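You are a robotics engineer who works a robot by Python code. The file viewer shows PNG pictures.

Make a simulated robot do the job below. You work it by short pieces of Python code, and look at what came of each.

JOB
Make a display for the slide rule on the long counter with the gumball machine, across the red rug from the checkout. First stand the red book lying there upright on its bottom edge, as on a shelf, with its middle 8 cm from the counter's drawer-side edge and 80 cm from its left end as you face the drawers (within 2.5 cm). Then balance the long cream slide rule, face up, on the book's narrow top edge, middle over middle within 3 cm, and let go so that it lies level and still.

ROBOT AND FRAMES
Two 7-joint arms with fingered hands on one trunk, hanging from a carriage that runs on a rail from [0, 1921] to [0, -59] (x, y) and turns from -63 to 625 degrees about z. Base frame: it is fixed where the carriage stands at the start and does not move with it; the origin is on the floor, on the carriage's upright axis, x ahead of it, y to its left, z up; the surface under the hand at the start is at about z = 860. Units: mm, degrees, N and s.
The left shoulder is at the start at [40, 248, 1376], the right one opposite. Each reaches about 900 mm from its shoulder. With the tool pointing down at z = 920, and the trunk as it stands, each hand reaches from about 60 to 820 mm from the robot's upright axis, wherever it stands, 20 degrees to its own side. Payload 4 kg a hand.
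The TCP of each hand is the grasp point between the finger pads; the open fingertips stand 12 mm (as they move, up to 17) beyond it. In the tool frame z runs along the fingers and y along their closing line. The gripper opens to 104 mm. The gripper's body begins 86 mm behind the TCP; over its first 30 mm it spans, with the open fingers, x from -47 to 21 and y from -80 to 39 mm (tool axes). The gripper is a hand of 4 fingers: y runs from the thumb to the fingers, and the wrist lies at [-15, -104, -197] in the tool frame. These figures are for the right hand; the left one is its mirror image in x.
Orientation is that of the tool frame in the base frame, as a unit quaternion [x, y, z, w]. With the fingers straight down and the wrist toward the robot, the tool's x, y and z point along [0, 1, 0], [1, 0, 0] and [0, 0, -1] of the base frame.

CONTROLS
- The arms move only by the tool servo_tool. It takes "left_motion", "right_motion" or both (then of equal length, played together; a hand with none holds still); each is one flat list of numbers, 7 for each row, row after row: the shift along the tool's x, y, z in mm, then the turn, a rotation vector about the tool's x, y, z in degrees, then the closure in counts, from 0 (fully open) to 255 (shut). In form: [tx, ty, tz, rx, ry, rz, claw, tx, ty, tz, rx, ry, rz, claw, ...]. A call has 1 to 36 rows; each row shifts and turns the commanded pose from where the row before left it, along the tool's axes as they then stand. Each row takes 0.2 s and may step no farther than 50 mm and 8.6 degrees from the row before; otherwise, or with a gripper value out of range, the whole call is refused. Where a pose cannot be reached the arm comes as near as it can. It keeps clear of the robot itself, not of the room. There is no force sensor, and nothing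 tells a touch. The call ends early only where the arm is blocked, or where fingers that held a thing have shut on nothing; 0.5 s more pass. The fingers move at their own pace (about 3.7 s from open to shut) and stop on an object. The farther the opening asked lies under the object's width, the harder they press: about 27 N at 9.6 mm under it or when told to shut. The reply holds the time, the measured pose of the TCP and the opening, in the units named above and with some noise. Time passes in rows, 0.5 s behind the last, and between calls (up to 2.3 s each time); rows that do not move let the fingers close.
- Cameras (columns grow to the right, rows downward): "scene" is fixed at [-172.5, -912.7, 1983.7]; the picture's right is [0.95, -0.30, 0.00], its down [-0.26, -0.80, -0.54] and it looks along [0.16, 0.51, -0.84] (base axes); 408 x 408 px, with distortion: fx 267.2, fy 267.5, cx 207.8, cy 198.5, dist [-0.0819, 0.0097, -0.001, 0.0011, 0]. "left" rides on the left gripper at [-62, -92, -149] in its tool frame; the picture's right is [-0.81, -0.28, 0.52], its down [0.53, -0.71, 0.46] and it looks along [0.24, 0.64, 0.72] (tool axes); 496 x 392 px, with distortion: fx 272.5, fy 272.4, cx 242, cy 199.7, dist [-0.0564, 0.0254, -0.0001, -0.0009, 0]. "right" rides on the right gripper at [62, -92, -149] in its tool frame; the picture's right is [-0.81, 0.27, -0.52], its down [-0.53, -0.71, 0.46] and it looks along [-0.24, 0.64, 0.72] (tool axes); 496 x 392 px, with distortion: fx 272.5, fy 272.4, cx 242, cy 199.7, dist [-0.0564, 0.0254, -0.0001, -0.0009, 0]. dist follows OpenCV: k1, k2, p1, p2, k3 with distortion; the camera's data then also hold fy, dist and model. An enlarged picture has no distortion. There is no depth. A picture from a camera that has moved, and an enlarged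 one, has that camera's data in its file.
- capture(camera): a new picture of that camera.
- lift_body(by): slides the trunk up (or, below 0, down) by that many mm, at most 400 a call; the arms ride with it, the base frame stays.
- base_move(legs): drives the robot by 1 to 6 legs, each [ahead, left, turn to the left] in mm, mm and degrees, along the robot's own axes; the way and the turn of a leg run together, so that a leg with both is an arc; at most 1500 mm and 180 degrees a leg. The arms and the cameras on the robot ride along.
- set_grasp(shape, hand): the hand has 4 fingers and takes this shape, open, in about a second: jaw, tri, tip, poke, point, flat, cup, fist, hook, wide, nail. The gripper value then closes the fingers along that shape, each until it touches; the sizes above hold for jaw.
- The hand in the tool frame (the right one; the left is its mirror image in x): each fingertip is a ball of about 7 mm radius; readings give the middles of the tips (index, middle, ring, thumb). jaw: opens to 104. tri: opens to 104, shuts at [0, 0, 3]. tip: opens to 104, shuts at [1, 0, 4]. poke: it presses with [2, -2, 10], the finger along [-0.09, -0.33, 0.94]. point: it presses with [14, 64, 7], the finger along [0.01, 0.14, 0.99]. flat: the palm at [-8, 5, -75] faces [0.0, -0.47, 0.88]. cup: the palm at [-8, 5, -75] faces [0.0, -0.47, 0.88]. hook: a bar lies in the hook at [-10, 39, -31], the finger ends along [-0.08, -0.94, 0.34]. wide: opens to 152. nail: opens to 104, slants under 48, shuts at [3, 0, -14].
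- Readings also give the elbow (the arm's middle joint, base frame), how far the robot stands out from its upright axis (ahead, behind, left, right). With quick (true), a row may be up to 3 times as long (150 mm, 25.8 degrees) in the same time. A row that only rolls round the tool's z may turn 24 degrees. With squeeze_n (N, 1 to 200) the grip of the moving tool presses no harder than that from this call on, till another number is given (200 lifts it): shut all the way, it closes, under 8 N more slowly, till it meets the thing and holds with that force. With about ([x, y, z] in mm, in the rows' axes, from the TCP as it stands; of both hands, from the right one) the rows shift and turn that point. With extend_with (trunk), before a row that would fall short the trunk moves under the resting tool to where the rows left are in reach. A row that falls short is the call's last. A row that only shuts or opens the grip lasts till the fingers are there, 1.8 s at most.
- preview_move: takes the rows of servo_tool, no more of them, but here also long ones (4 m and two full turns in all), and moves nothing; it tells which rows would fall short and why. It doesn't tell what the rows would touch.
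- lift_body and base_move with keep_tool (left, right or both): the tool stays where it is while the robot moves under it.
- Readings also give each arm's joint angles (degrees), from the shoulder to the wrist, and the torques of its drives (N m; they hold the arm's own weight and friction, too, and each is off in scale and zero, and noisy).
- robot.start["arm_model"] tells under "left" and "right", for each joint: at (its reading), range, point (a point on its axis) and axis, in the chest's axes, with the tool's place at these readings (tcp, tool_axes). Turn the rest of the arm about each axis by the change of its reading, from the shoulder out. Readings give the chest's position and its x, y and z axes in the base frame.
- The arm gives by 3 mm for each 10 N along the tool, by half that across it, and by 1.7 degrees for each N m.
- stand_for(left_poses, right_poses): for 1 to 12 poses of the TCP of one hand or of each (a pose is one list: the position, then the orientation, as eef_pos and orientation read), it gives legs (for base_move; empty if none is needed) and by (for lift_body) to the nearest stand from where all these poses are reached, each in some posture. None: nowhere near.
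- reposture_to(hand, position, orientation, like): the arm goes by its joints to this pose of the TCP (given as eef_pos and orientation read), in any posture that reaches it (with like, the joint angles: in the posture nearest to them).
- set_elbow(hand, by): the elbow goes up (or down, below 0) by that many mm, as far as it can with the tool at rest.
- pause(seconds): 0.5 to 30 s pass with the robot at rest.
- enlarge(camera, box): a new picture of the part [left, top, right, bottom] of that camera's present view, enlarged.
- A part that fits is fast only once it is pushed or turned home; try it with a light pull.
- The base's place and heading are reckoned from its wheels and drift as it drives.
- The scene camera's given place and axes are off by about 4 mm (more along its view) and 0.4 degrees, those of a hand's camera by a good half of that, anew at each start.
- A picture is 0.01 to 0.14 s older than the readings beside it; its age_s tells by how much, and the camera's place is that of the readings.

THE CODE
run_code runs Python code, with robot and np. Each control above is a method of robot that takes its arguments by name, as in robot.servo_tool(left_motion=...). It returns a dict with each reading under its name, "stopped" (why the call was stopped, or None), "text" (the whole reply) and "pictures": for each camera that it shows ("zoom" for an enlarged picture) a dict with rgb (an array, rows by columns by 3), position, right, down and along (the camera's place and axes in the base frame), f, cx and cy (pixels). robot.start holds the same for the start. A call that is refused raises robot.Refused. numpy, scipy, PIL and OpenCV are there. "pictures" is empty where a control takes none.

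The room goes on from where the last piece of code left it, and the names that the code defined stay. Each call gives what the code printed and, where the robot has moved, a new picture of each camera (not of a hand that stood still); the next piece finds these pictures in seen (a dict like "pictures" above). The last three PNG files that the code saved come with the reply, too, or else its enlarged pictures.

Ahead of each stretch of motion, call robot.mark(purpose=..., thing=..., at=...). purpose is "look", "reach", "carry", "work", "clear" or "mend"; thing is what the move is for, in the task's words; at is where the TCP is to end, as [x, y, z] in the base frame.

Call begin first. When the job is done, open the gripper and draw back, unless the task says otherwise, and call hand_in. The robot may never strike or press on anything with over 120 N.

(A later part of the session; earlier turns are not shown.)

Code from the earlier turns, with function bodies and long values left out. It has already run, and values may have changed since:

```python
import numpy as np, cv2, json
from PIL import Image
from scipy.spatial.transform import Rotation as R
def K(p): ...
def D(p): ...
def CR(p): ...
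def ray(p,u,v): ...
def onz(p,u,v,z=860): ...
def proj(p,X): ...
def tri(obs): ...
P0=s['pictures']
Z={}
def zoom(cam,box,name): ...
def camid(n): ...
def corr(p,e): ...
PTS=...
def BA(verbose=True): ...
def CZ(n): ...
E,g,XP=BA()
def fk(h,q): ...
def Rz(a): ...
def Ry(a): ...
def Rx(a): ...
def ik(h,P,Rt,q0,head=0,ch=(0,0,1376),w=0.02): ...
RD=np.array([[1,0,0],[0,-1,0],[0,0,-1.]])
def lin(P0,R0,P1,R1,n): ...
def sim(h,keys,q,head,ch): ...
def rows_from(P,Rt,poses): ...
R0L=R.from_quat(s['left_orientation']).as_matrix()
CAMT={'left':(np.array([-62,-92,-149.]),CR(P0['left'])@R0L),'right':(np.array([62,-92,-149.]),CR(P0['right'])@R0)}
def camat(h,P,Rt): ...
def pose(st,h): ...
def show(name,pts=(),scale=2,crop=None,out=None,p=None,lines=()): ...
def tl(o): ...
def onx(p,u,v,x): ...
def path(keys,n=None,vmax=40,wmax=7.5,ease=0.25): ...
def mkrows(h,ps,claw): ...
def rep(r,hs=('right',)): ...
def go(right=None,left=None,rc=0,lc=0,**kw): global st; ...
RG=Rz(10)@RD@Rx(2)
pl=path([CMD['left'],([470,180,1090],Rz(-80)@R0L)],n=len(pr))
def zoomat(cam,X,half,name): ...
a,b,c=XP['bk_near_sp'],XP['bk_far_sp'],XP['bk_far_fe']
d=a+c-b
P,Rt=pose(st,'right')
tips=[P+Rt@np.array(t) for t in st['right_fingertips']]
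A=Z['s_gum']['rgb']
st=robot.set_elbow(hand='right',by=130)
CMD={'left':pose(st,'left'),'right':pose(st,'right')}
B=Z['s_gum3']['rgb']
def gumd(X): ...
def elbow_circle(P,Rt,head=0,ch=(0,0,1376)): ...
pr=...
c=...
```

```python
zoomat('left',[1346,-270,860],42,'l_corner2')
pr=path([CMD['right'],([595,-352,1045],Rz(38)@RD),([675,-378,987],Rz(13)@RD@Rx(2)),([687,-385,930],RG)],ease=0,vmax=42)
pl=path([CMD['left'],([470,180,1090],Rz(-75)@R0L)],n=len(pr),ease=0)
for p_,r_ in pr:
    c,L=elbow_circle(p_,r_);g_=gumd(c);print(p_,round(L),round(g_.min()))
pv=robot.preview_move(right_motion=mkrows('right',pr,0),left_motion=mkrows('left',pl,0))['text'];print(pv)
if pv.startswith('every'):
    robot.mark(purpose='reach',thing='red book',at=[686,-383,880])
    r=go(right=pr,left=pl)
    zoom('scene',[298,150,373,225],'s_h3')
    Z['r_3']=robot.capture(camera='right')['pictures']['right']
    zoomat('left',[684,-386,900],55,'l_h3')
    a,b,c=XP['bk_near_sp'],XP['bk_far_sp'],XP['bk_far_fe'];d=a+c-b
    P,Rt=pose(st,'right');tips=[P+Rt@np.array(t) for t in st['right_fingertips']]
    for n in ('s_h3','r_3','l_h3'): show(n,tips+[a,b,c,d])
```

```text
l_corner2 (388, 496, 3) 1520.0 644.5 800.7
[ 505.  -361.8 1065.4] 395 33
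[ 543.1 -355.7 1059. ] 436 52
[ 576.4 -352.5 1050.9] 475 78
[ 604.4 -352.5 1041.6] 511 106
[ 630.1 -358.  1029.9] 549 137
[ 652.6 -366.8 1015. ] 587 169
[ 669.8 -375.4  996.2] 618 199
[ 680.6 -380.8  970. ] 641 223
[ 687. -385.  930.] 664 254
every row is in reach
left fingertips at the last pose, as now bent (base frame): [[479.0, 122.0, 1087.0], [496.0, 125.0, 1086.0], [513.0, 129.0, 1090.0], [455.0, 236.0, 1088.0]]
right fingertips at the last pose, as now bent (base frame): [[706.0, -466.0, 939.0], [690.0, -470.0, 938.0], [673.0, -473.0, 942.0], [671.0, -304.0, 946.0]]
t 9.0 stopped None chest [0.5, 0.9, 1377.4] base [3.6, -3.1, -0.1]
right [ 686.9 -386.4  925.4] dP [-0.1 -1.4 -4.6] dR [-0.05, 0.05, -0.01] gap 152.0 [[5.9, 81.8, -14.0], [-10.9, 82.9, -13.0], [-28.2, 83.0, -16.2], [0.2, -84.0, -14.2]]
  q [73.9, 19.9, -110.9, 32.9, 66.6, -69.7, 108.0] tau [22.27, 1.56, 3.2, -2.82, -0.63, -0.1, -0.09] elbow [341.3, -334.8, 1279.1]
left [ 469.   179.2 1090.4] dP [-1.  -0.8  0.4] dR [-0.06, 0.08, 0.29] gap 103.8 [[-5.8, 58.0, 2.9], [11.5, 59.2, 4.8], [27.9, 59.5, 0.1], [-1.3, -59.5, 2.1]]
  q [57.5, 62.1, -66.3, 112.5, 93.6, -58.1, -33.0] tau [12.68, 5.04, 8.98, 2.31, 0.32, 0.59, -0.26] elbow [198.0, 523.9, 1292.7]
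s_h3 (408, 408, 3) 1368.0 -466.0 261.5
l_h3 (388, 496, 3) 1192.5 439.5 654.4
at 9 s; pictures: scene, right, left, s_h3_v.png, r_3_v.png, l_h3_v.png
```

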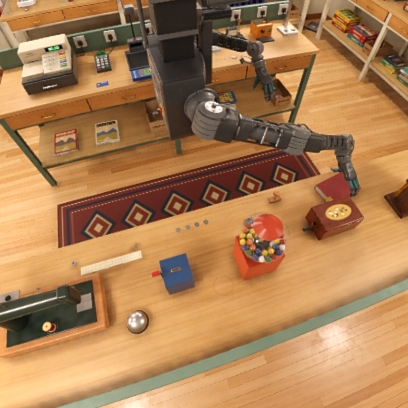

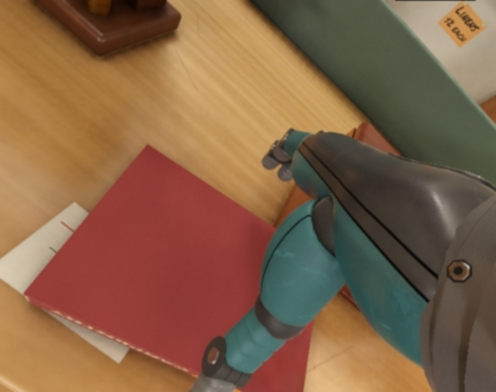

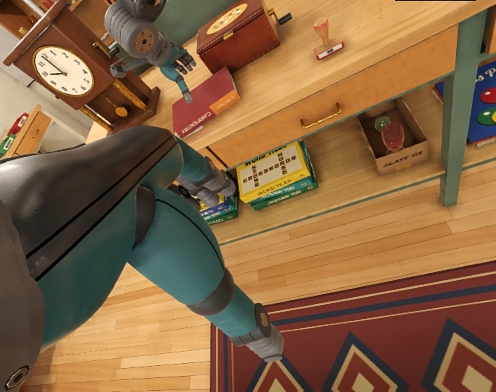

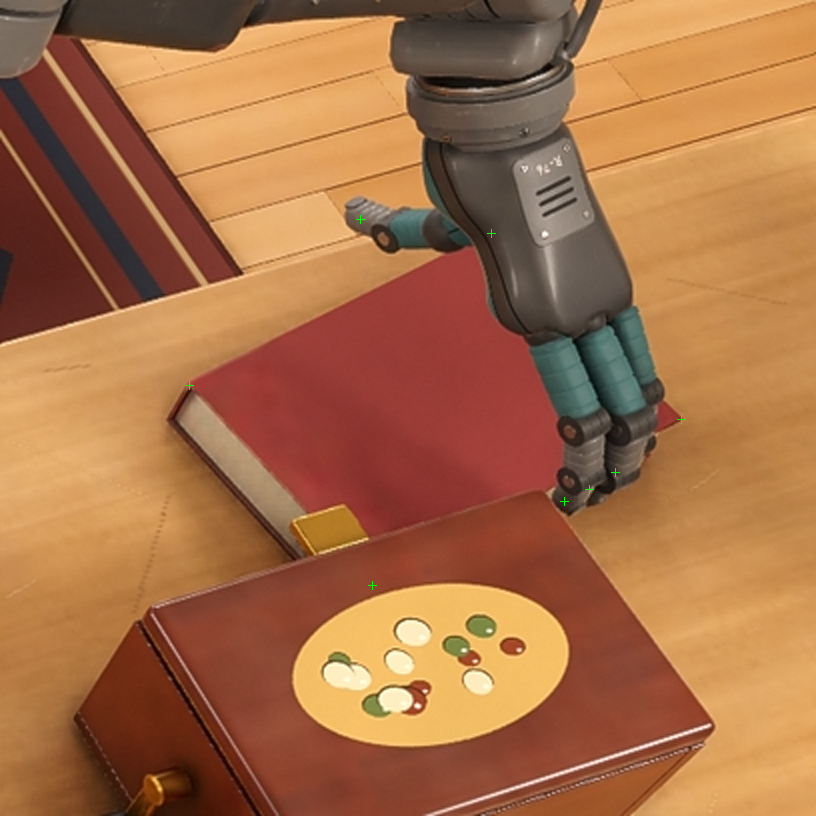

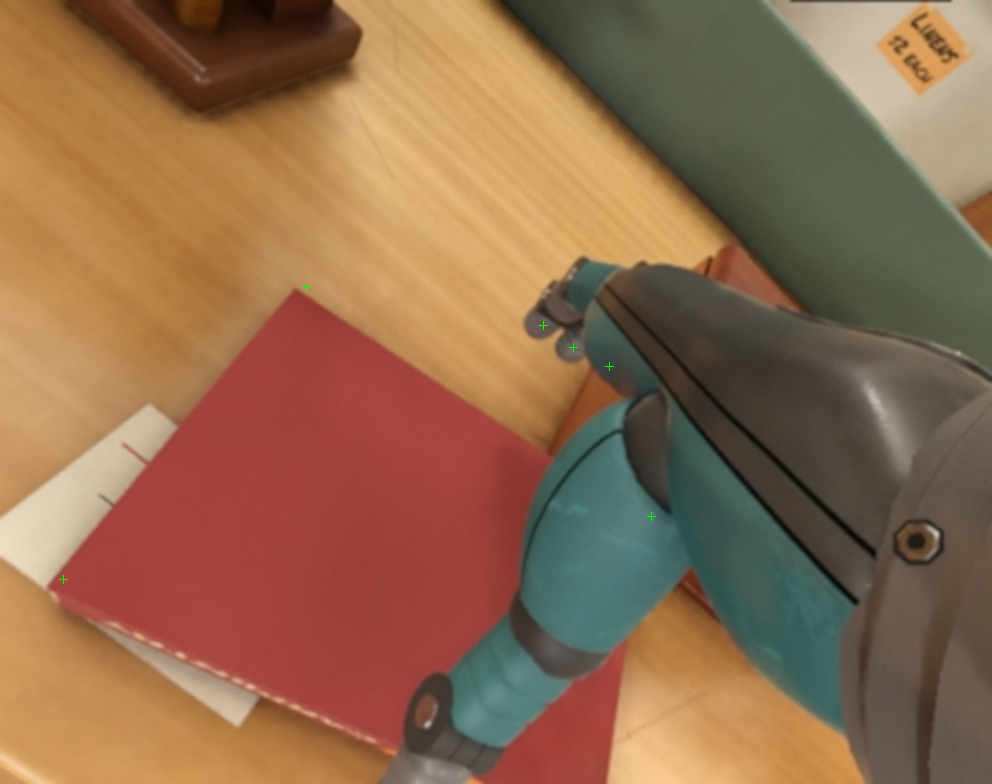

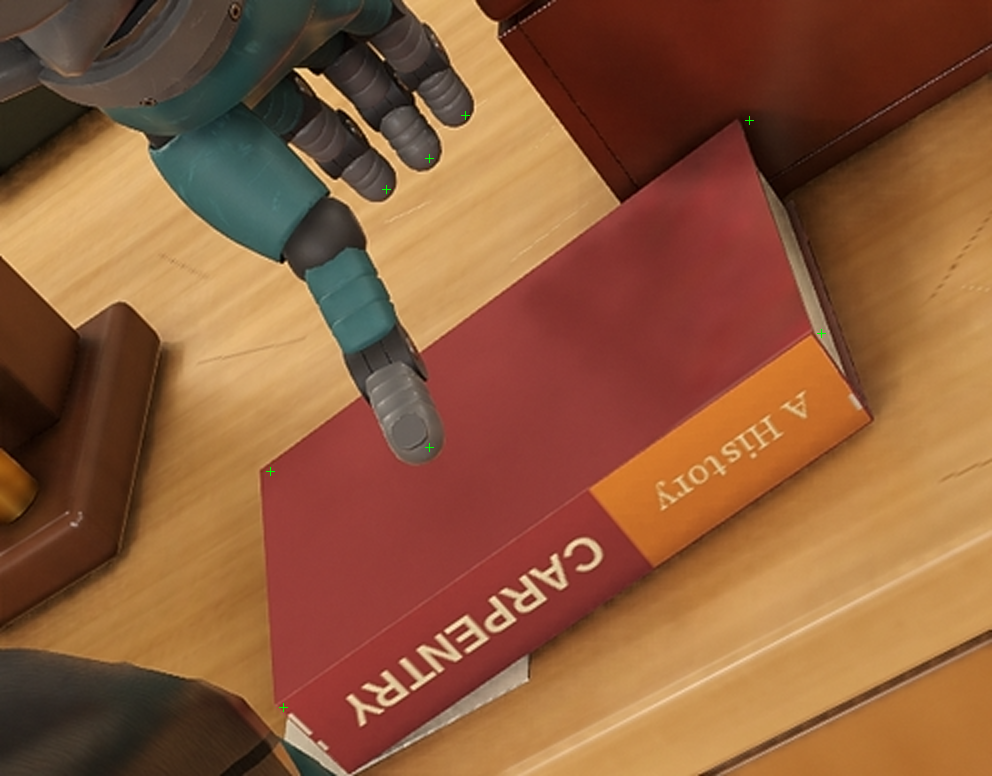

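```python
def add(k,n,X,Y,sc=2,z=None):
    if k not in PTS: PTS[k]=([],z)
    PTS[k][0].append((n,(X+.5)/sc-.5,(Y+.5)/sc-.5))
for n,dd in {'r_3':{'bk_far_sp':(49,586),'bk_far_fe':(296,289),'paper':(240,726)},
 'l_h3':{'bk_far_sp':(274,705),'bk_far_fe':(261,470),'bk_near_sp':(814,331),'bk_near_sp_b':(872,420),'bk_near_fe':(739,120),'paper':(529,680)},
 'l_h2':{'bk_far_sp':(32,638),'bk_far_fe':(241,263),'bk_near_sp':(845,611),'bk_near_sp_b':(858,733),'paper':(297,768)},
 'r_2':{'bk_far_sp':(203,182),'bk_far_fe':(360,201),'bk_near_sp':(254,417),'bk_near_sp_b':(246,435),'bk_near_fe':(428,396)}}.items():
    for k,uv in dd.items(): add(k,n,*uv)
E,g,XP=BA()
for k in PTS:
    print(k,[(n,np.round(proj(CZ(n),XP[k])[0]-[u,v],1).tolist()) for n,u,v in PTS[k][0]])
show('l_corner2',[XP['corner']]);show('l_h3',tips)
```

```text
cost 37.88511228659317 146
{'left': [3.06, -0.82, 3.22, 0.13, -0.05, 0.31], 'right': [0.51, -4.16, 2.01, 0.03, 0.12, 0.04], 'scene': [-0.07, -2.38, -0.56, 0.02, 0.22, -0.48]} [860.4921930228784, 4.500557457784576, -268.67913053629246, -0.0007007391173355007]
bk_far_sp [ 769.5 -305.2  895.5] [0.7 0.6 1.7]
bk_far_fe [ 791.8 -432.   895.4] [0.9 0.8 1.8]
bk_near_sp [ 578.9 -339.   893.9] [0.6 0.6 1.8]
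bk_near_sp_b [ 580.1 -338.8  860.8] [0.6 0.6 1.7]
corner [1344.1 -271.1  860.5] [4.2 1.2 2. ]
paper [ 701.7 -306.6  861.1] [0.6 0.6 1.7]
rugc [1298.3  -50.4    4.5] [4.  2.1 3. ]
rug1 [1171.3   75.5    4.5] [3.5 2.1 3. ]
rug2 [957.3 109.8   4.5] [2.8 2.  3. ]
rug3 [1112.8  299.8    4.5] [3.3 2.5 3. ]
rug4 [840.4 300.4   4.5] [2.5 2.3 3. ]
boxc [ 452.7 -475.6  861. ] [1.  0.9 1.9]
boxt [ 452.9 -602.1  963.7] [1.2 1.5 2.3]
stamp [ 351.1 -338.4  923.8] [1.1 0.6 3.4]
bk_near_fe [ 600.2 -462.3  896.1] [1.3 2.3 2.4]
bk_far_sp [('l_book', [-0.5, 0.1]), ('r_book', [0.2, 0.3]), ('s_book', [-1.1, 0.2]), ('l_paper', [-0.4, 0.4]), ('r_3', [-0.1, -0.0]), ('l_h3', [0.4, 1.0]), ('l_h2', [1.2, -1.5]), ('r_2', [0.3, -0.9])]
bk_far_fe [('l_book', [-1.2, 0.3]), ('r_book', [-0.8, -0.5]), ('s_book', [-0.3, -0.4]), ('r_3', [0.4, -0.4]), ('l_h3', [-0.1, 1.7]), ('l_h2', [1.4, -0.9]), ('r_2', [1.5, 0.3])]
bk_near_sp [('l_spine', [-1.0, 1.4]), ('r_book', [0.6, -0.7]), ('s_book', [0.0, -0.6]), ('l_h3', [-0.6, 1.1]), ('l_h2', [2.0, -0.7]), ('r_2', [1.3, -0.6])]
bk_near_sp_b [('l_spine', [-2.5, 0.3]), ('r_book', [0.5, 0.5]), ('s_book', [0.3, 0.3]), ('l_h3', [-0.3, 1.6]), ('l_h2', [2.9, -1.9]), ('r_2', [0.1, 0.1])]
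corner [('l_corner', [-0.1, -0.3]), ('r_corner', [-0.3, 0.2])]
paper [('l_paper', [-1.2, 0.7]), ('r_book', [-0.2, 1.6]), ('r_3', [-0.2, 0.1]), ('l_h3', [-1.0, 0.9]), ('l_h2', [1.0, -1.7])]
rugc [('l_rug', [0.6, 0.3]), ('r_rug', [0.1, -0.7])]
rug1 [('l_rug', [-0.1, -0.4]), ('r_rug', [-0.3, 0.2])]
rug2 [('l_rug', [-0.3, -0.4]), ('r_rug', [-0.2, 0.4])]
rug3 [('l_rug', [0.0, -0.6]), ('r_rug', [-0.4, 0.2])]
rug4 [('l_rug', [-1.1, 0.6]), ('r_rug', [0.6, 0.6])]
boxc [('s_mid', [0.7, 1.5]), ('r_box', [-0.6, -0.1])]
boxt [('s_mid', [1.2, -0.8]), ('r_box', [-0.2, 0.5])]
stamp [('s_rug', [-0.9, 0.1]), ('r_stamp', [0.1, -0.1])]
bk_near_fe [('l_h3', [-0.6, 0.1]), ('r_2', [-0.0, 0.5])]
at 9 s; pictures: l_corner2_v.png, l_h3_v.png
```

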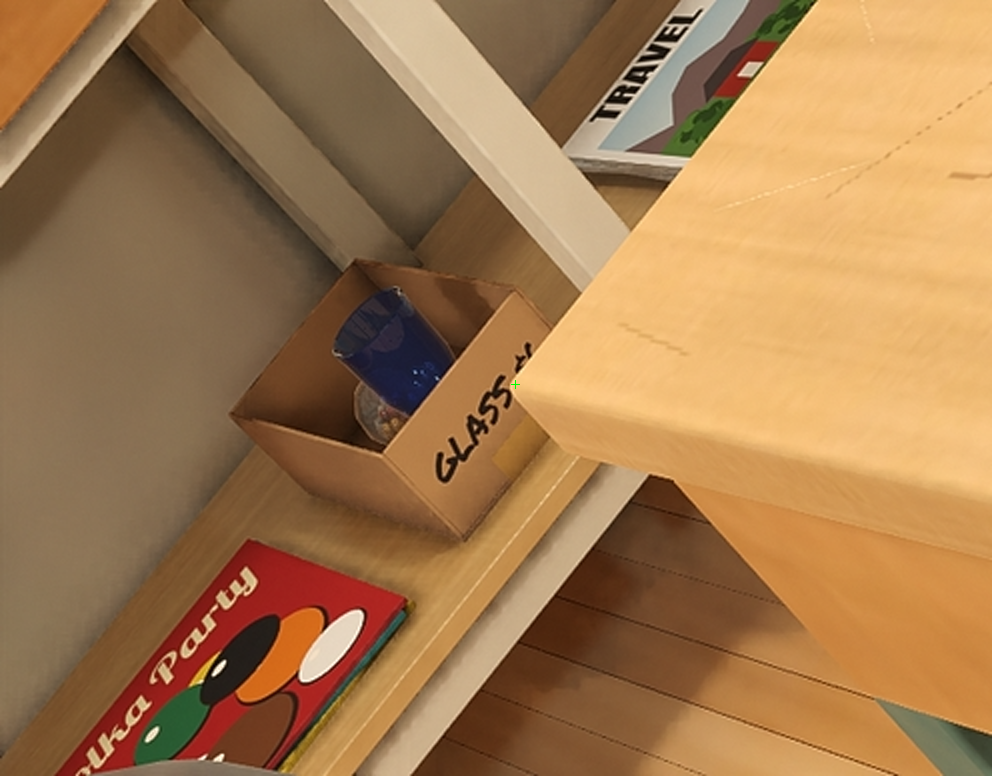

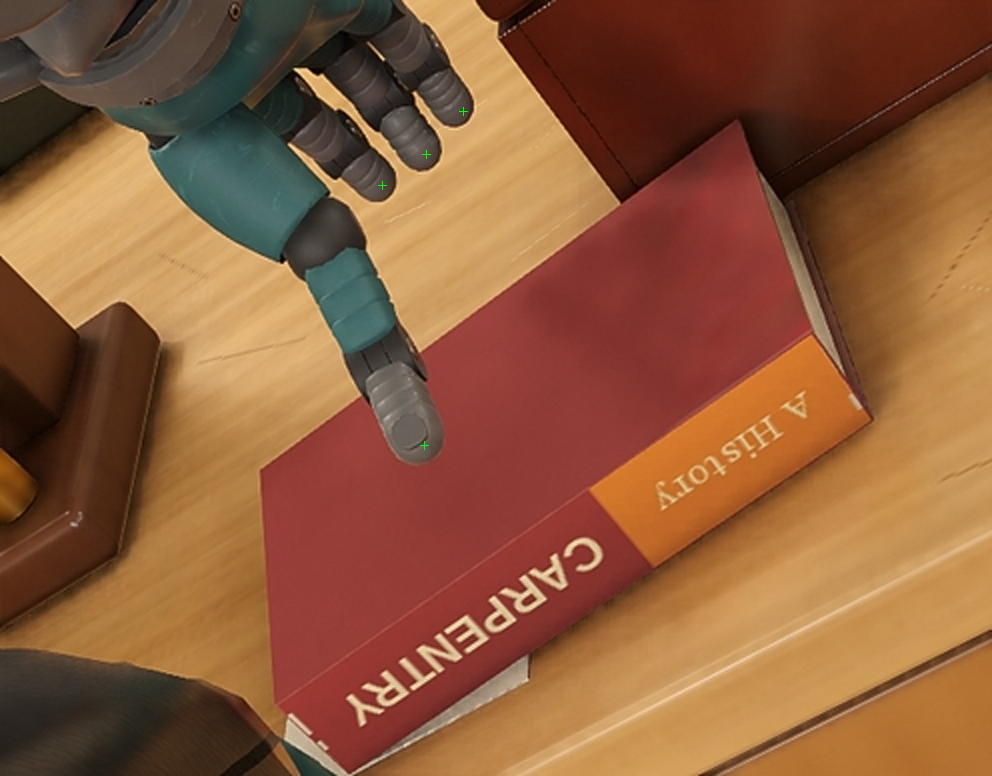

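```python
CMD={'left':pose(st,'left'),'right':pose(st,'right')}
RG=Rz(10)@RD@Rx(5);PG=np.array([688,-382.5,878])
pr=path([CMD['right'],(PG,RG)],n=4)+[(PG,RG)]
robot.mark(purpose='reach',thing='red book',at=PG.tolist())
r=go(right=pr,rc=[0,0,0,0,100]);tau0=np.array(r['right_joint torques'])
def look(tag,X,half=55,sbox=(298,150,373,225),pts=()):
    zoom('scene',list(sbox),'s_'+tag);zoomat('left',X,half,'l_'+tag)
    Z['r_'+tag]=robot.capture(camera='right')['pictures']['right']
    P,Rt=pose(st,'right');tips=[P+Rt@np.array(t) for t in st['right_fingertips']]
    for n in 'srl': show(n+'_'+tag,tips+list(pts))
look('4',[684,-386,900],pts=[XP[k] for k in XP if k.startswith('bk')])
```

```text
t 10.3 stopped None chest [0.5, 1.0, 1378.0] base [3.6, -3.1, -0.1]
right [ 683.2 -383.2  889.3] dP [-4.8 -0.7 11.3] dR [-0.38, -0.13, 0.11] gap 152.0 [[5.9, 81.8, -14.0], [-10.9, 82.9, -13.0], [-28.2, 83.0, -16.2], [0.2, -84.0, -14.2]]
  q [66.5, 9.0, -105.6, 9.4, 68.9, -62.9, 96.8] tau [21.6, 0.99, 0.78, -3.19, -0.63, -0.02, -0.09] elbow [334.2, -271.7, 1237.4]
s_4 (408, 408, 3) 1368.0 -466.0 261.5
l_4 (388, 496, 3) 1178.0 437.1 655.5
at 10 s; pictures: scene, right, s_4_v.png, r_4_v.png, l_4_v.png
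```

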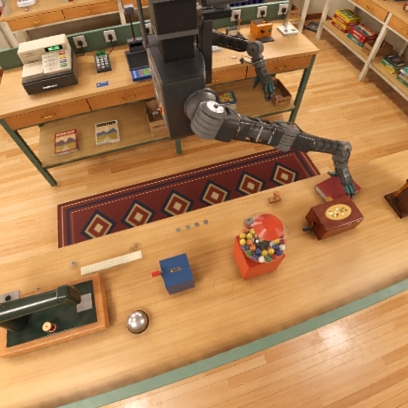

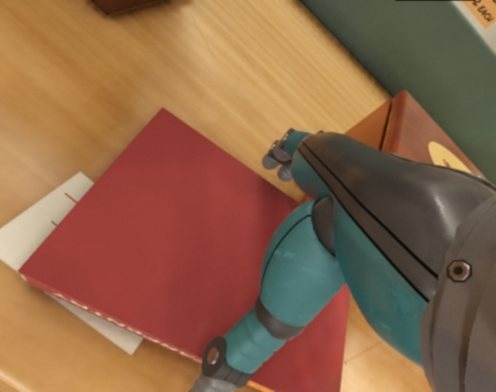

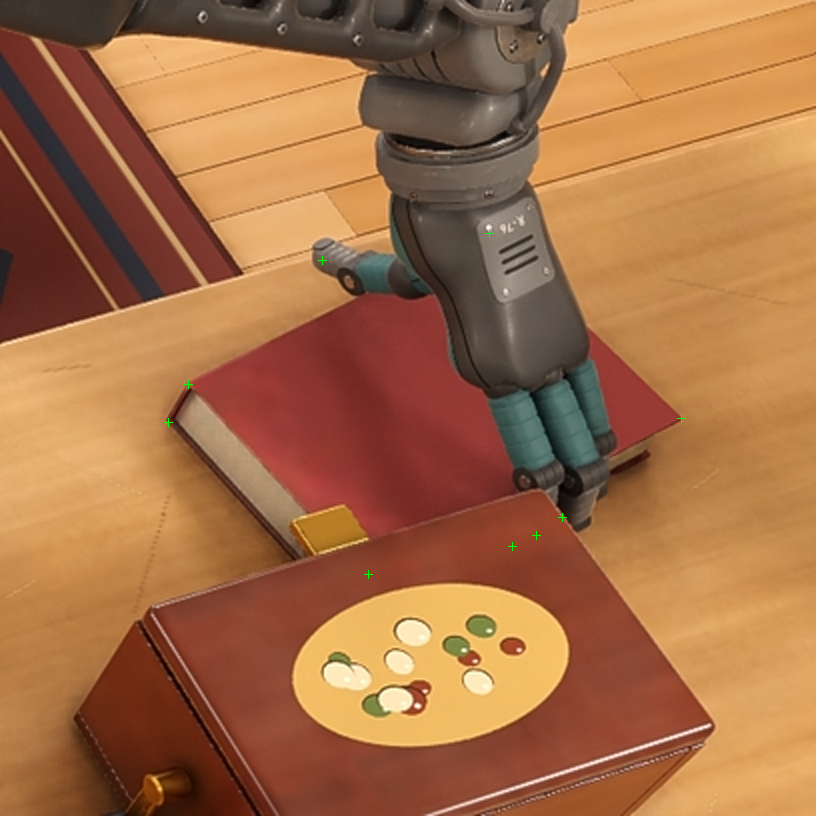

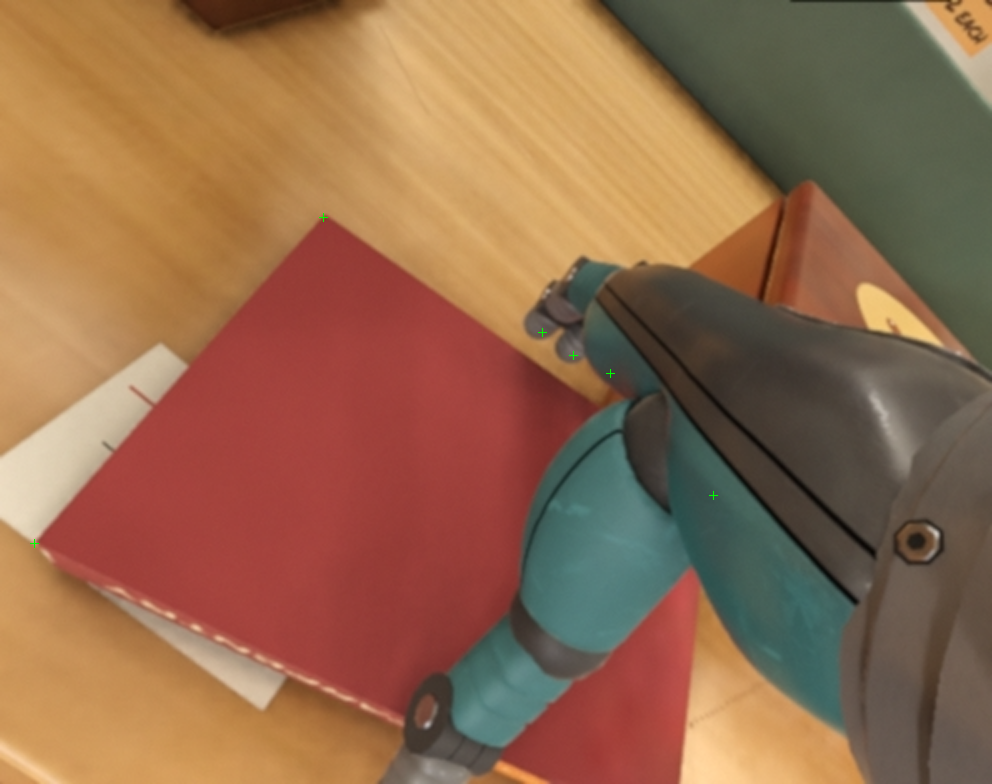

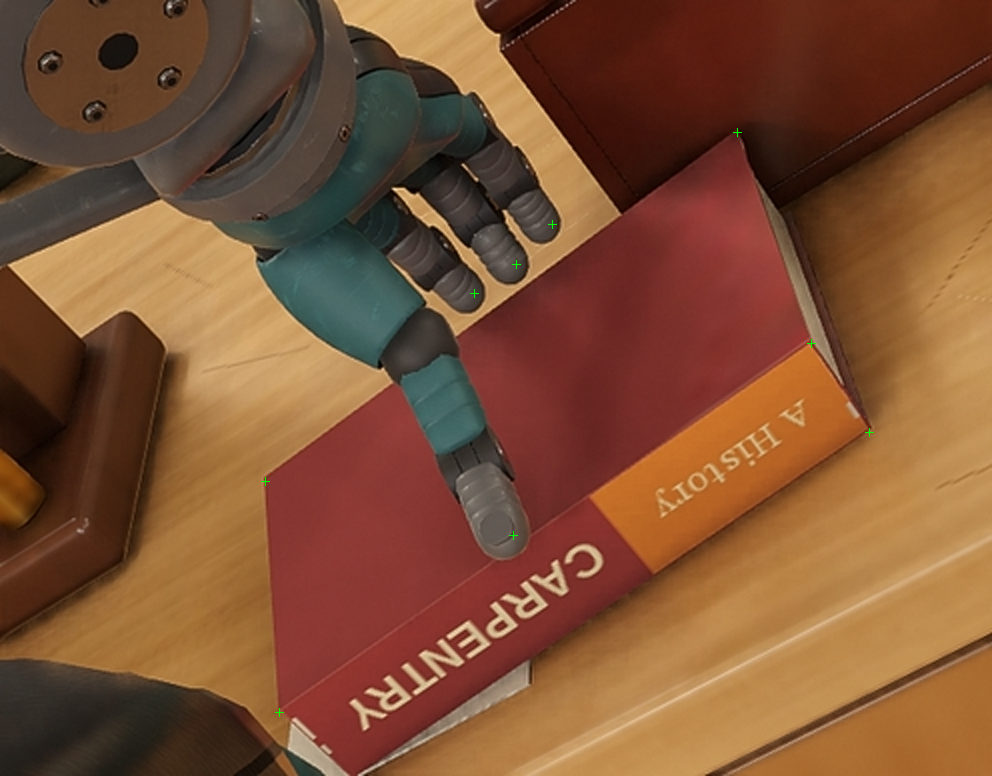

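```python
print(st['text'].split('chest axes')[1])
BC=np.array([685.4,-385.5,877.7]);RB=Rz(10)   # book frame: x to its bottom edge, y to the spine, z to the back cover
HB=np.array([96.8,64.4,17.0])
def tool_of(Bc,Rb): return Bc+Rb@GT[0],Rb@GT[1]
GT=(RB.T@(PG-BC),RB.T@RG)
for cz in (1336,1316,1296):
    print(cz,[(round(elbow_circle(*tool_of(np.array(b_),r_),0,(0,0,cz))[1]),round(gumd(elbow_circle(*tool_of(np.array(b_),r_),0,(0,0,cz))[0]).min())) for b_,r_ in
     [(BC,RB),([660,-365,915],Rz(15)@Ry(15)),([630,-350,945],Rz(30)@Ry(35)),([590,-345,965],Rz(55)@Ry(60)),([545,-348,958],Rz(90)@Ry(90))]])
```

```text
: [[1.0, 0.0, 0.0], [0.0, 1.0, 0.0001], [0.0, -0.0001, 1.0]]
1336 [(670, 253), (674, 290), (675, 315), (638, 251), (564, 143)]
1316 [(662, 233), (668, 268), (669, 293), (630, 240), (551, 129)]
1296 [(656, 219), (662, 254), (664, 279), (623, 228), (539, 116)]
at 10 s; pictures: none, as the robot has not moved
```

```python
robot.mark(purpose='reach',thing='red book',at=PG.tolist())
st=robot.lift_body(by=-50,keep_tool='right');rep(st)
CMD={'left':pose(st,'left'),'right':pose(st,'right')}
r=go(right=path([CMD['right'],(PG,RG)],n=2),rc=0)
P,Rt=pose(st,'right')
if np.linalg.norm(P-PG)<2.5:
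    tau0=np.array(r['right_joint torques'])
    r=go(right=[(PG,RG)],rc=100)
look('5',[684,-386,900],pts=[XP[k] for k in XP if k.startswith('bk')])
```

```text
t 11.2 stopped None chest [-0.6, 0.8, 1370.3] base [3.6, -3.1, -0.1]
right [ 687.5 -383.8  888.8] dP [-0.5 -1.3 10.8] dR [-0.38, -0.13, 0.11] gap 152.0 [[5.9, 81.8, -14.0], [-10.9, 82.9, -13.0], [-28.2, 83.0, -16.2], [0.2, -84.0, -14.2]]
  q [66.2, 5.2, -110.3, 2.1, 75.6, -62.2, 92.7] tau [21.5, 1.11, -0.2, -3.58, -0.55, 0.05, -0.07] elbow [332.3, -251.6, 1226.4]
t 12.1 stopped None chest [0.1, -0.2, 1370.1] base [3.6, -3.1, -0.1]
right [ 684.7 -381.8  881.7] dP [-3.3  0.7  3.7] dR [-0.08, 0.36, 0.01] gap 152.0 [[5.9, 81.8, -14.0], [-10.9, 82.9, -13.0], [-28.2, 83.0, -16.2], [0.2, -84.0, -14.2]]
  q [67.7, 10.2, -111.4, 12.1, 74.6, -63.3, 97.7] tau [21.47, 1.41, 1.42, -4.07, -0.49, 0.08, -0.16] elbow [336.9, -276.7, 1237.1]
s_5 (408, 408, 3) 1368.0 -466.0 261.5
l_5 (388, 496, 3) 1178.0 441.7 659.9
at 12 s; pictures: scene, right, left, s_5_v.png, r_5_v.png, l_5_v.png
```

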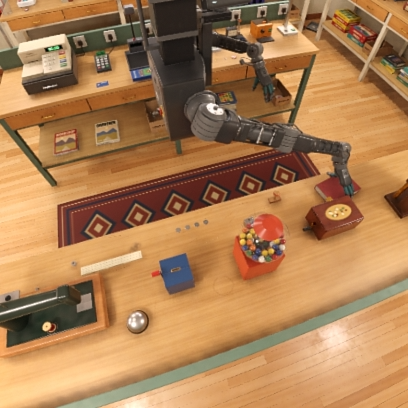

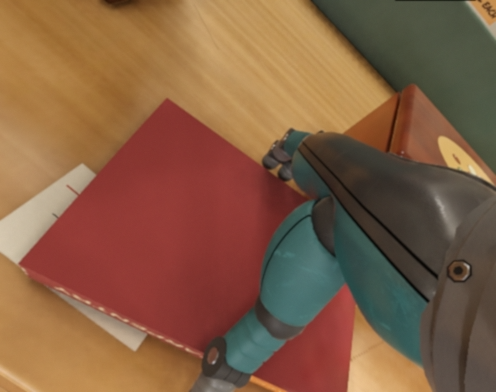

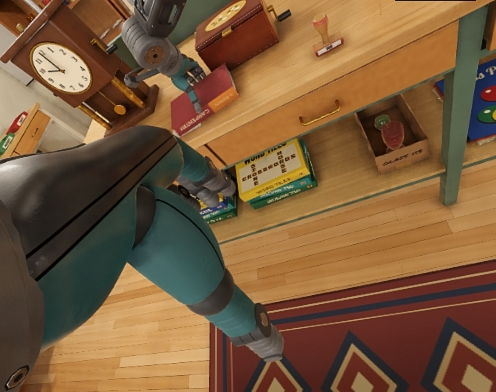

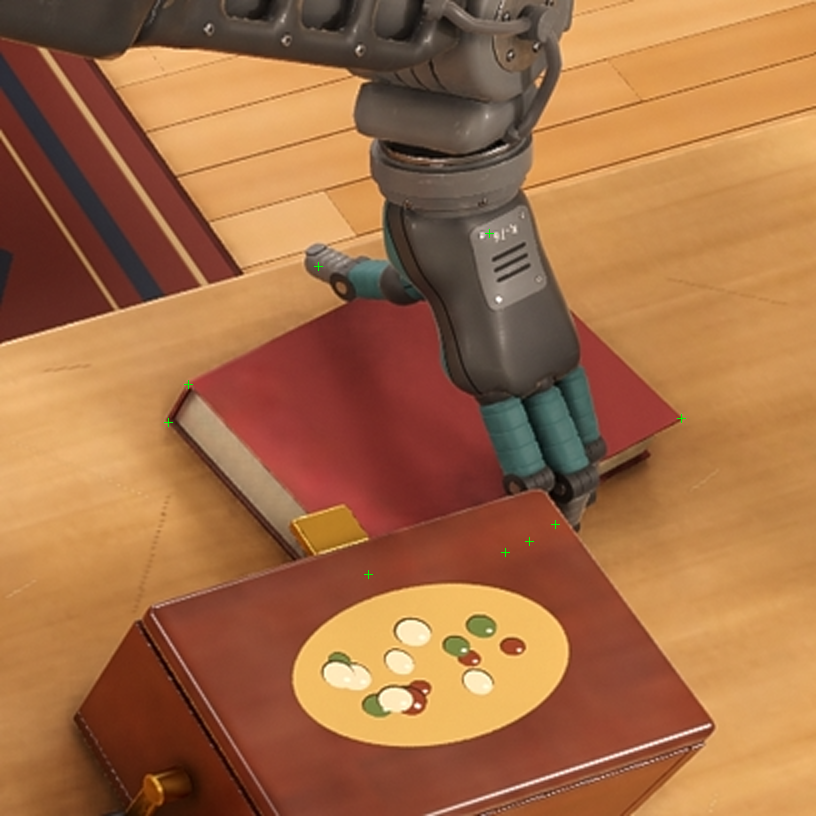

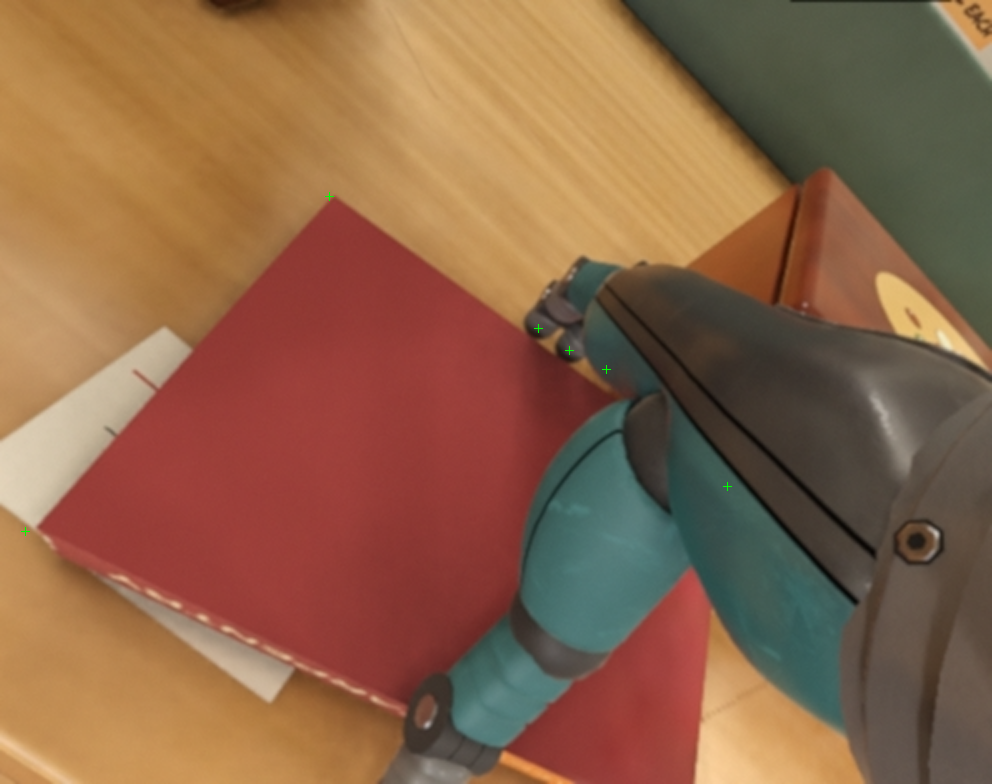

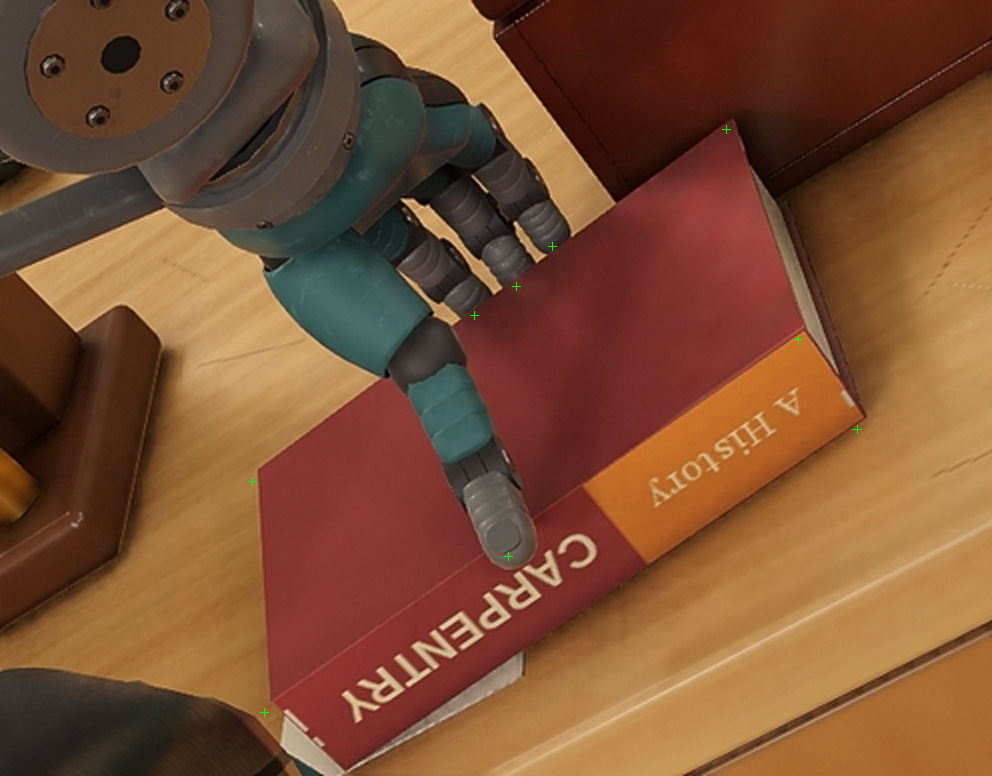

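```python
print(st['text'][-700:])
robot.mark(purpose='reach',thing='red book',at=PG.tolist())
st=robot.lift_body(by=-45,keep_tool='right');rep(st);print(st['text'])
```

```text
ide
right_fingertips: [[5.9, 81.8, -14.0], [-10.9, 82.9, -13.0], [-28.2, 83.0, -16.2], [0.2, -84.0, -14.2]]
right_joint angles: [67.7, 10.2, -111.4, 12.1, 74.6, -63.3, 97.7]
right_joint torques: [21.47, 1.41, 1.42, -4.07, -0.49, 0.08, -0.16]
right_elbow: [336.9, -276.7, 1237.1]
right hand out of reach, approached as far as the arm can: row 2 (row 2: the arm is stretched; short by 5.0 mm and 0.0 degrees)
right joints allow a turn about the tool's z of: [0.0, -70.0]
trunk travel left (down, up): [-572.0, 191.0]
robot x, y, heading: [3.6, -3.1, -0.1]
stands out: [747.0, 94.0, 599.0, 483.0]
chest position: [0.1, -0.2, 1370.1]
chest axes: [[1.0, 0.0, 0.0], [0.0, 1.0, -0.0001], [0.0, 0.0001, 1.0]]
t 13.4 stopped None chest [-0.5, 0.5, 1326.3] base [3.6, -3.1, -0.1]
right [ 684.3 -381.9  883.9] dP [-3.7  0.6  5.9] dR [-0.05, 0.01, 0.11] gap 152.0 [[5.9, 81.8, -14.0], [-10.9, 82.9, -13.0], [-28.2, 83.0, -16.2], [0.2, -84.0, -14.2]]
  q [75.9, 22.2, -111.8, 36.5, 70.0, -69.6, 107.5] tau [20.92, 0.93, 3.99, -3.41, -0.43, -0.01, -0.14] elbow [340.6, -344.0, 1236.7]
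time: 13.4
left_eef_pos: [469.9, 180.7, 1038.0]
left_orientation: [0.991, 0.135, 0.0, 0.001]
left_finger_gap: 103.8
left_shape: jaw
left_fingertips: [[-5.8, 58.0, 2.9], [11.5, 59.2, 4.8], [27.9, 59.5, 0.1], [-1.3, -59.5, 2.1]]
left_joint angles: [57.7, 62.1, -66.5, 112.4, 93.7, -58.0, -33.0]
left_joint torques: [11.69, 5.0, 9.19, 1.92, 0.34, 0.75, -0.3]
left_elbow: [197.3, 522.3, 1242.5]
right_eef_pos: [684.3, -381.9, 883.9]
right_orientation: [0.995, 0.088, -0.004, -0.043]
right_finger_gap: 152.0
right_shape: wide
right_fingertips: [[5.9, 81.8, -14.0], [-10.9, 82.9, -13.0], [-28.2, 83.0, -16.2], [0.2, -84.0, -14.2]]
right_joint angles: [75.9, 22.2, -111.8, 36.5, 70.0, -69.6, 107.5]
right_joint torques: [20.92, 0.93, 3.99, -3.41, -0.43, -0.01, -0.14]
right_elbow: [340.6, -344.0, 1236.7]
trunk travel left (down, up): [-527.0, 236.0]
robot x, y, heading: [3.6, -3.1, -0.1]
stands out: [748.0, 94.0, 599.0, 483.0]
chest position: [-0.5, 0.5, 1326.3]
chest axes: [[1.0, 0.0, 0.0001], [0.0, 1.0, 0.0], [-0.0001, 0.0, 1.0]]
at 13 s; pictures: scene, left
```

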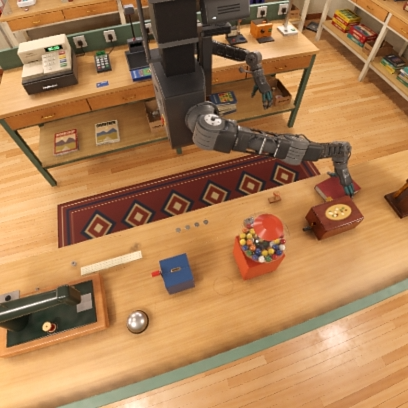

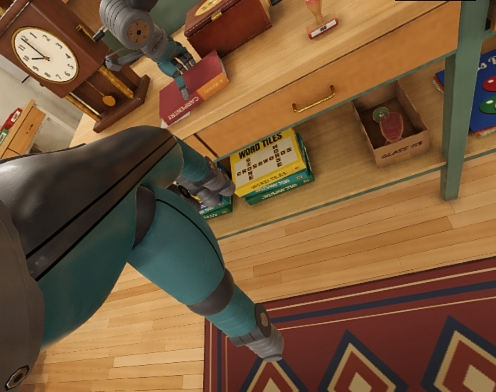

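```python
st=robot.capture(camera='right');print(st['text'][:300])
```

```text
taken
at 13 s; pictures: none, as the robot has not moved
```

```python
pc=st['pictures']['right']
def pose_from_cam(h,pc):
    U,_,Vt=np.linalg.svd(CR(pc).T@CAMT[h][1]);Rt=U@Vt
    return np.array(pc['position'])-Rt@CAMT[h][0],Rt
print(pose_from_cam('right',pc)[0])
CMD['right']=(np.array([684.5,-381.9,883.0]),R.from_quat([0.995,0.088,-0.004,-0.043]).as_matrix())
r=go(right=[(PG,RG)],rc=0)
P,Rt=pose(st,'right')
if np.linalg.norm(P-PG)<2.8:
    tau0=np.array(r['right_joint torques'])
    r=go(right=[(PG,RG)],rc=100)
look('6',[684,-386,900],pts=[XP[k] for k in XP if k.startswith('bk')])
```

```text
[ 684.4 -384.4  883.5]
t 14.0 stopped None chest [-0.6, 0.4, 1326.4] base [3.6, -3.1, -0.1]
right [ 688.3 -383.5  877.5] dP [ 0.3 -1.  -0.5] dR [-0.06, 0.13, 0.11] gap 152.0 [[5.9, 81.8, -14.0], [-10.9, 82.9, -13.0], [-28.2, 83.0, -16.2], [0.2, -84.0, -14.2]]
  q [74.7, 20.3, -111.3, 32.5, 70.5, -68.8, 105.6] tau [21.89, 1.75, 3.28, -2.86, -0.63, -0.01, -0.11] elbow [338.1, -334.2, 1233.0]
t 15.1 stopped None chest [-0.4, 0.3, 1326.4] base [3.6, -3.1, -0.1]
right [ 687.5 -384.3  880. ] dP [-0.5 -1.8  2. ] dR [-0.05, 0.02, -0.0] gap 128.5 [[5.7, 71.4, -5.2], [-10.5, 69.8, -1.8], [-27.6, 69.0, -4.9], [1.2, -72.5, -6.4]]
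  q [74.9, 20.4, -111.4, 32.7, 70.5, -68.9, 105.8] tau [19.44, 1.63, 3.34, -2.76, -0.27, 0.2, -0.14] elbow [340.4, -333.4, 1234.8]
s_6 (408, 408, 3) 1368.0 -466.0 261.5
l_6 (388, 496, 3) 1169.2 488.8 718.4
at 15 s; pictures: scene, right, s_6_v.png, r_6_v.png, l_6_v.png
```

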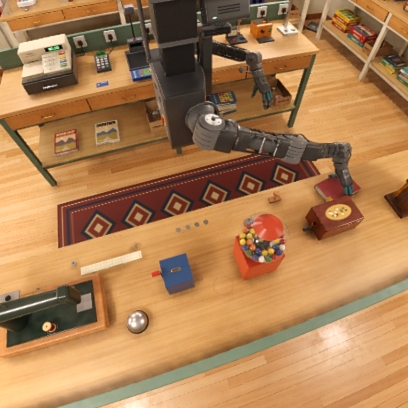

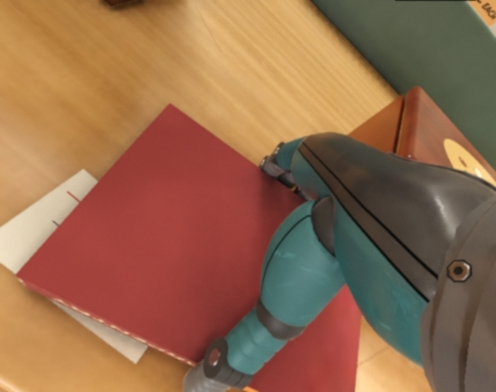

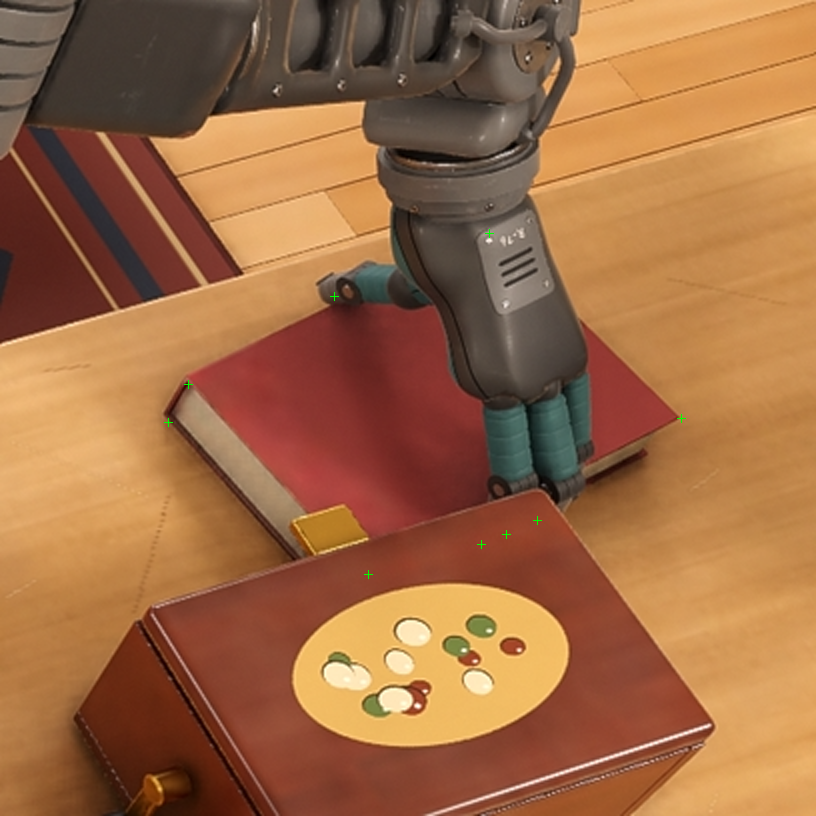

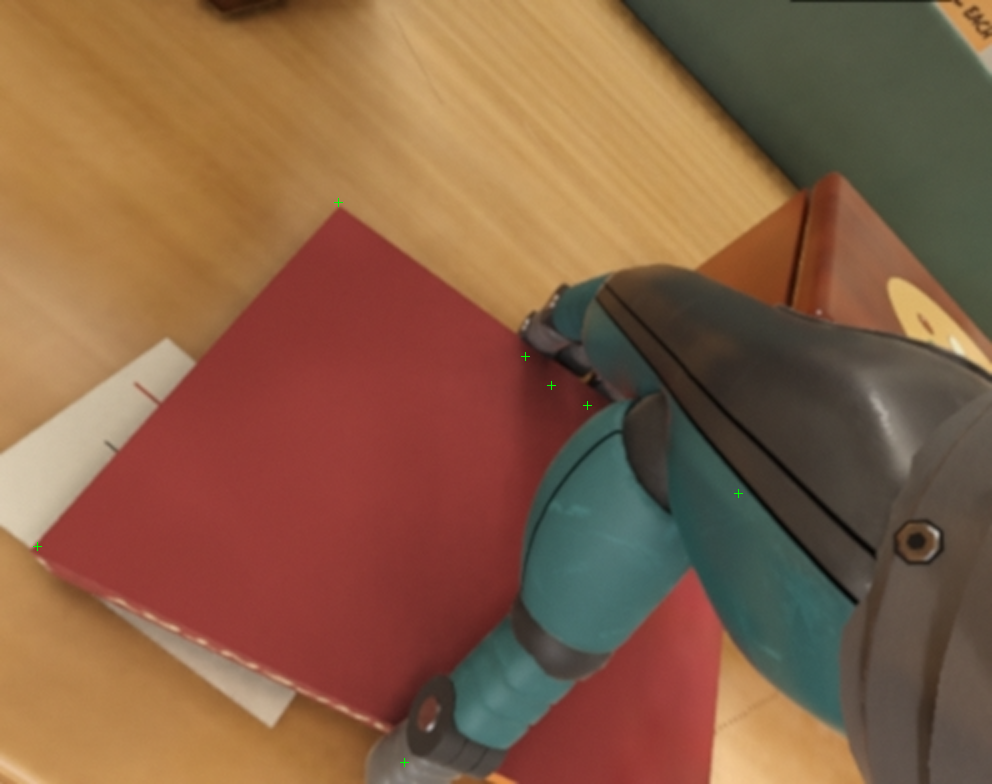

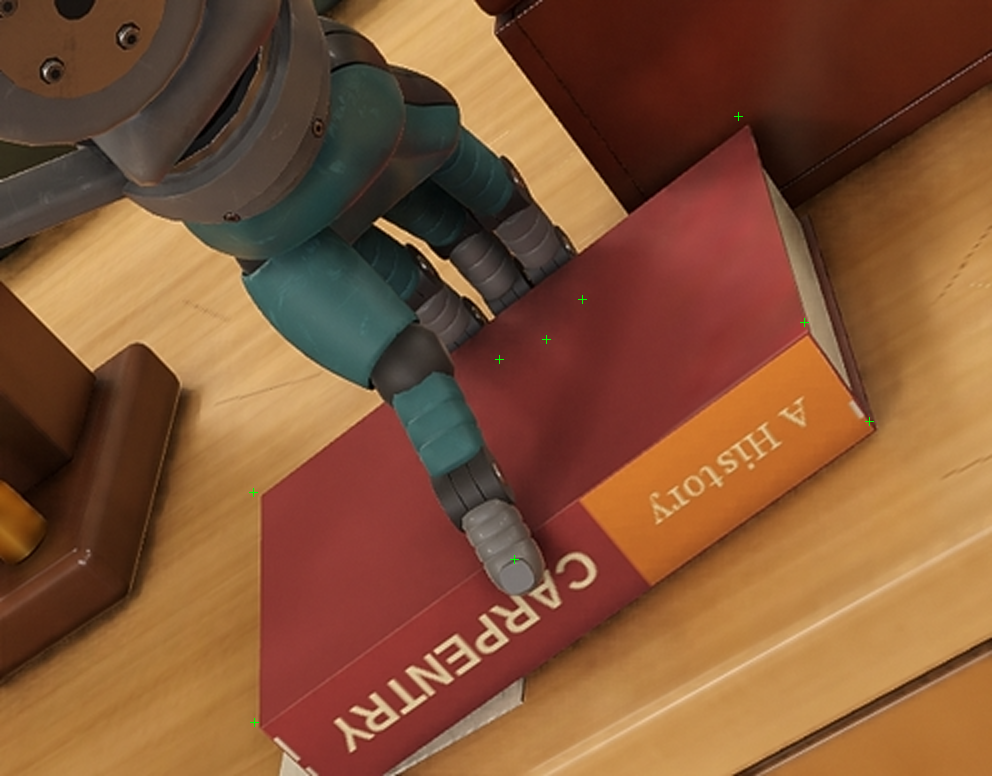

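```python
robot.mark(purpose='carry',thing='red book',at=[545,-348,956])
r=go(right=path([CMD['right'],(PG+[0,0,6],RG),(PG+[-2,5,20],RG)],n=5),rc=100)
look('7',[684,-386,900],pts=[XP[k] for k in XP if k.startswith('bk')])
```

```text
t 16.6 stopped None chest [-0.3, 0.1, 1326.4] base [3.6, -3.1, -0.1]
right [ 686.5 -379.2  900. ] dP [ 0.5 -1.7  2. ] dR [0.06, 0.02, 0.11] gap 102.8 [[6.2, 50.9, 4.4], [-11.2, 50.9, 3.7], [-26.8, 63.1, -1.9], [0.4, -48.7, 2.0]]
  q [77.6, 23.5, -111.1, 39.6, 69.5, -71.4, 108.1] tau [19.4, 0.05, 4.27, -1.35, -0.07, -0.08, -0.19] elbow [340.4, -348.8, 1246.5]
s_7 (408, 408, 3) 1368.0 -466.0 261.5
l_7 (388, 496, 3) 1169.2 488.8 714.1
at 17 s; pictures: scene, right, s_7_v.png, r_7_v.png, l_7_v.png
```

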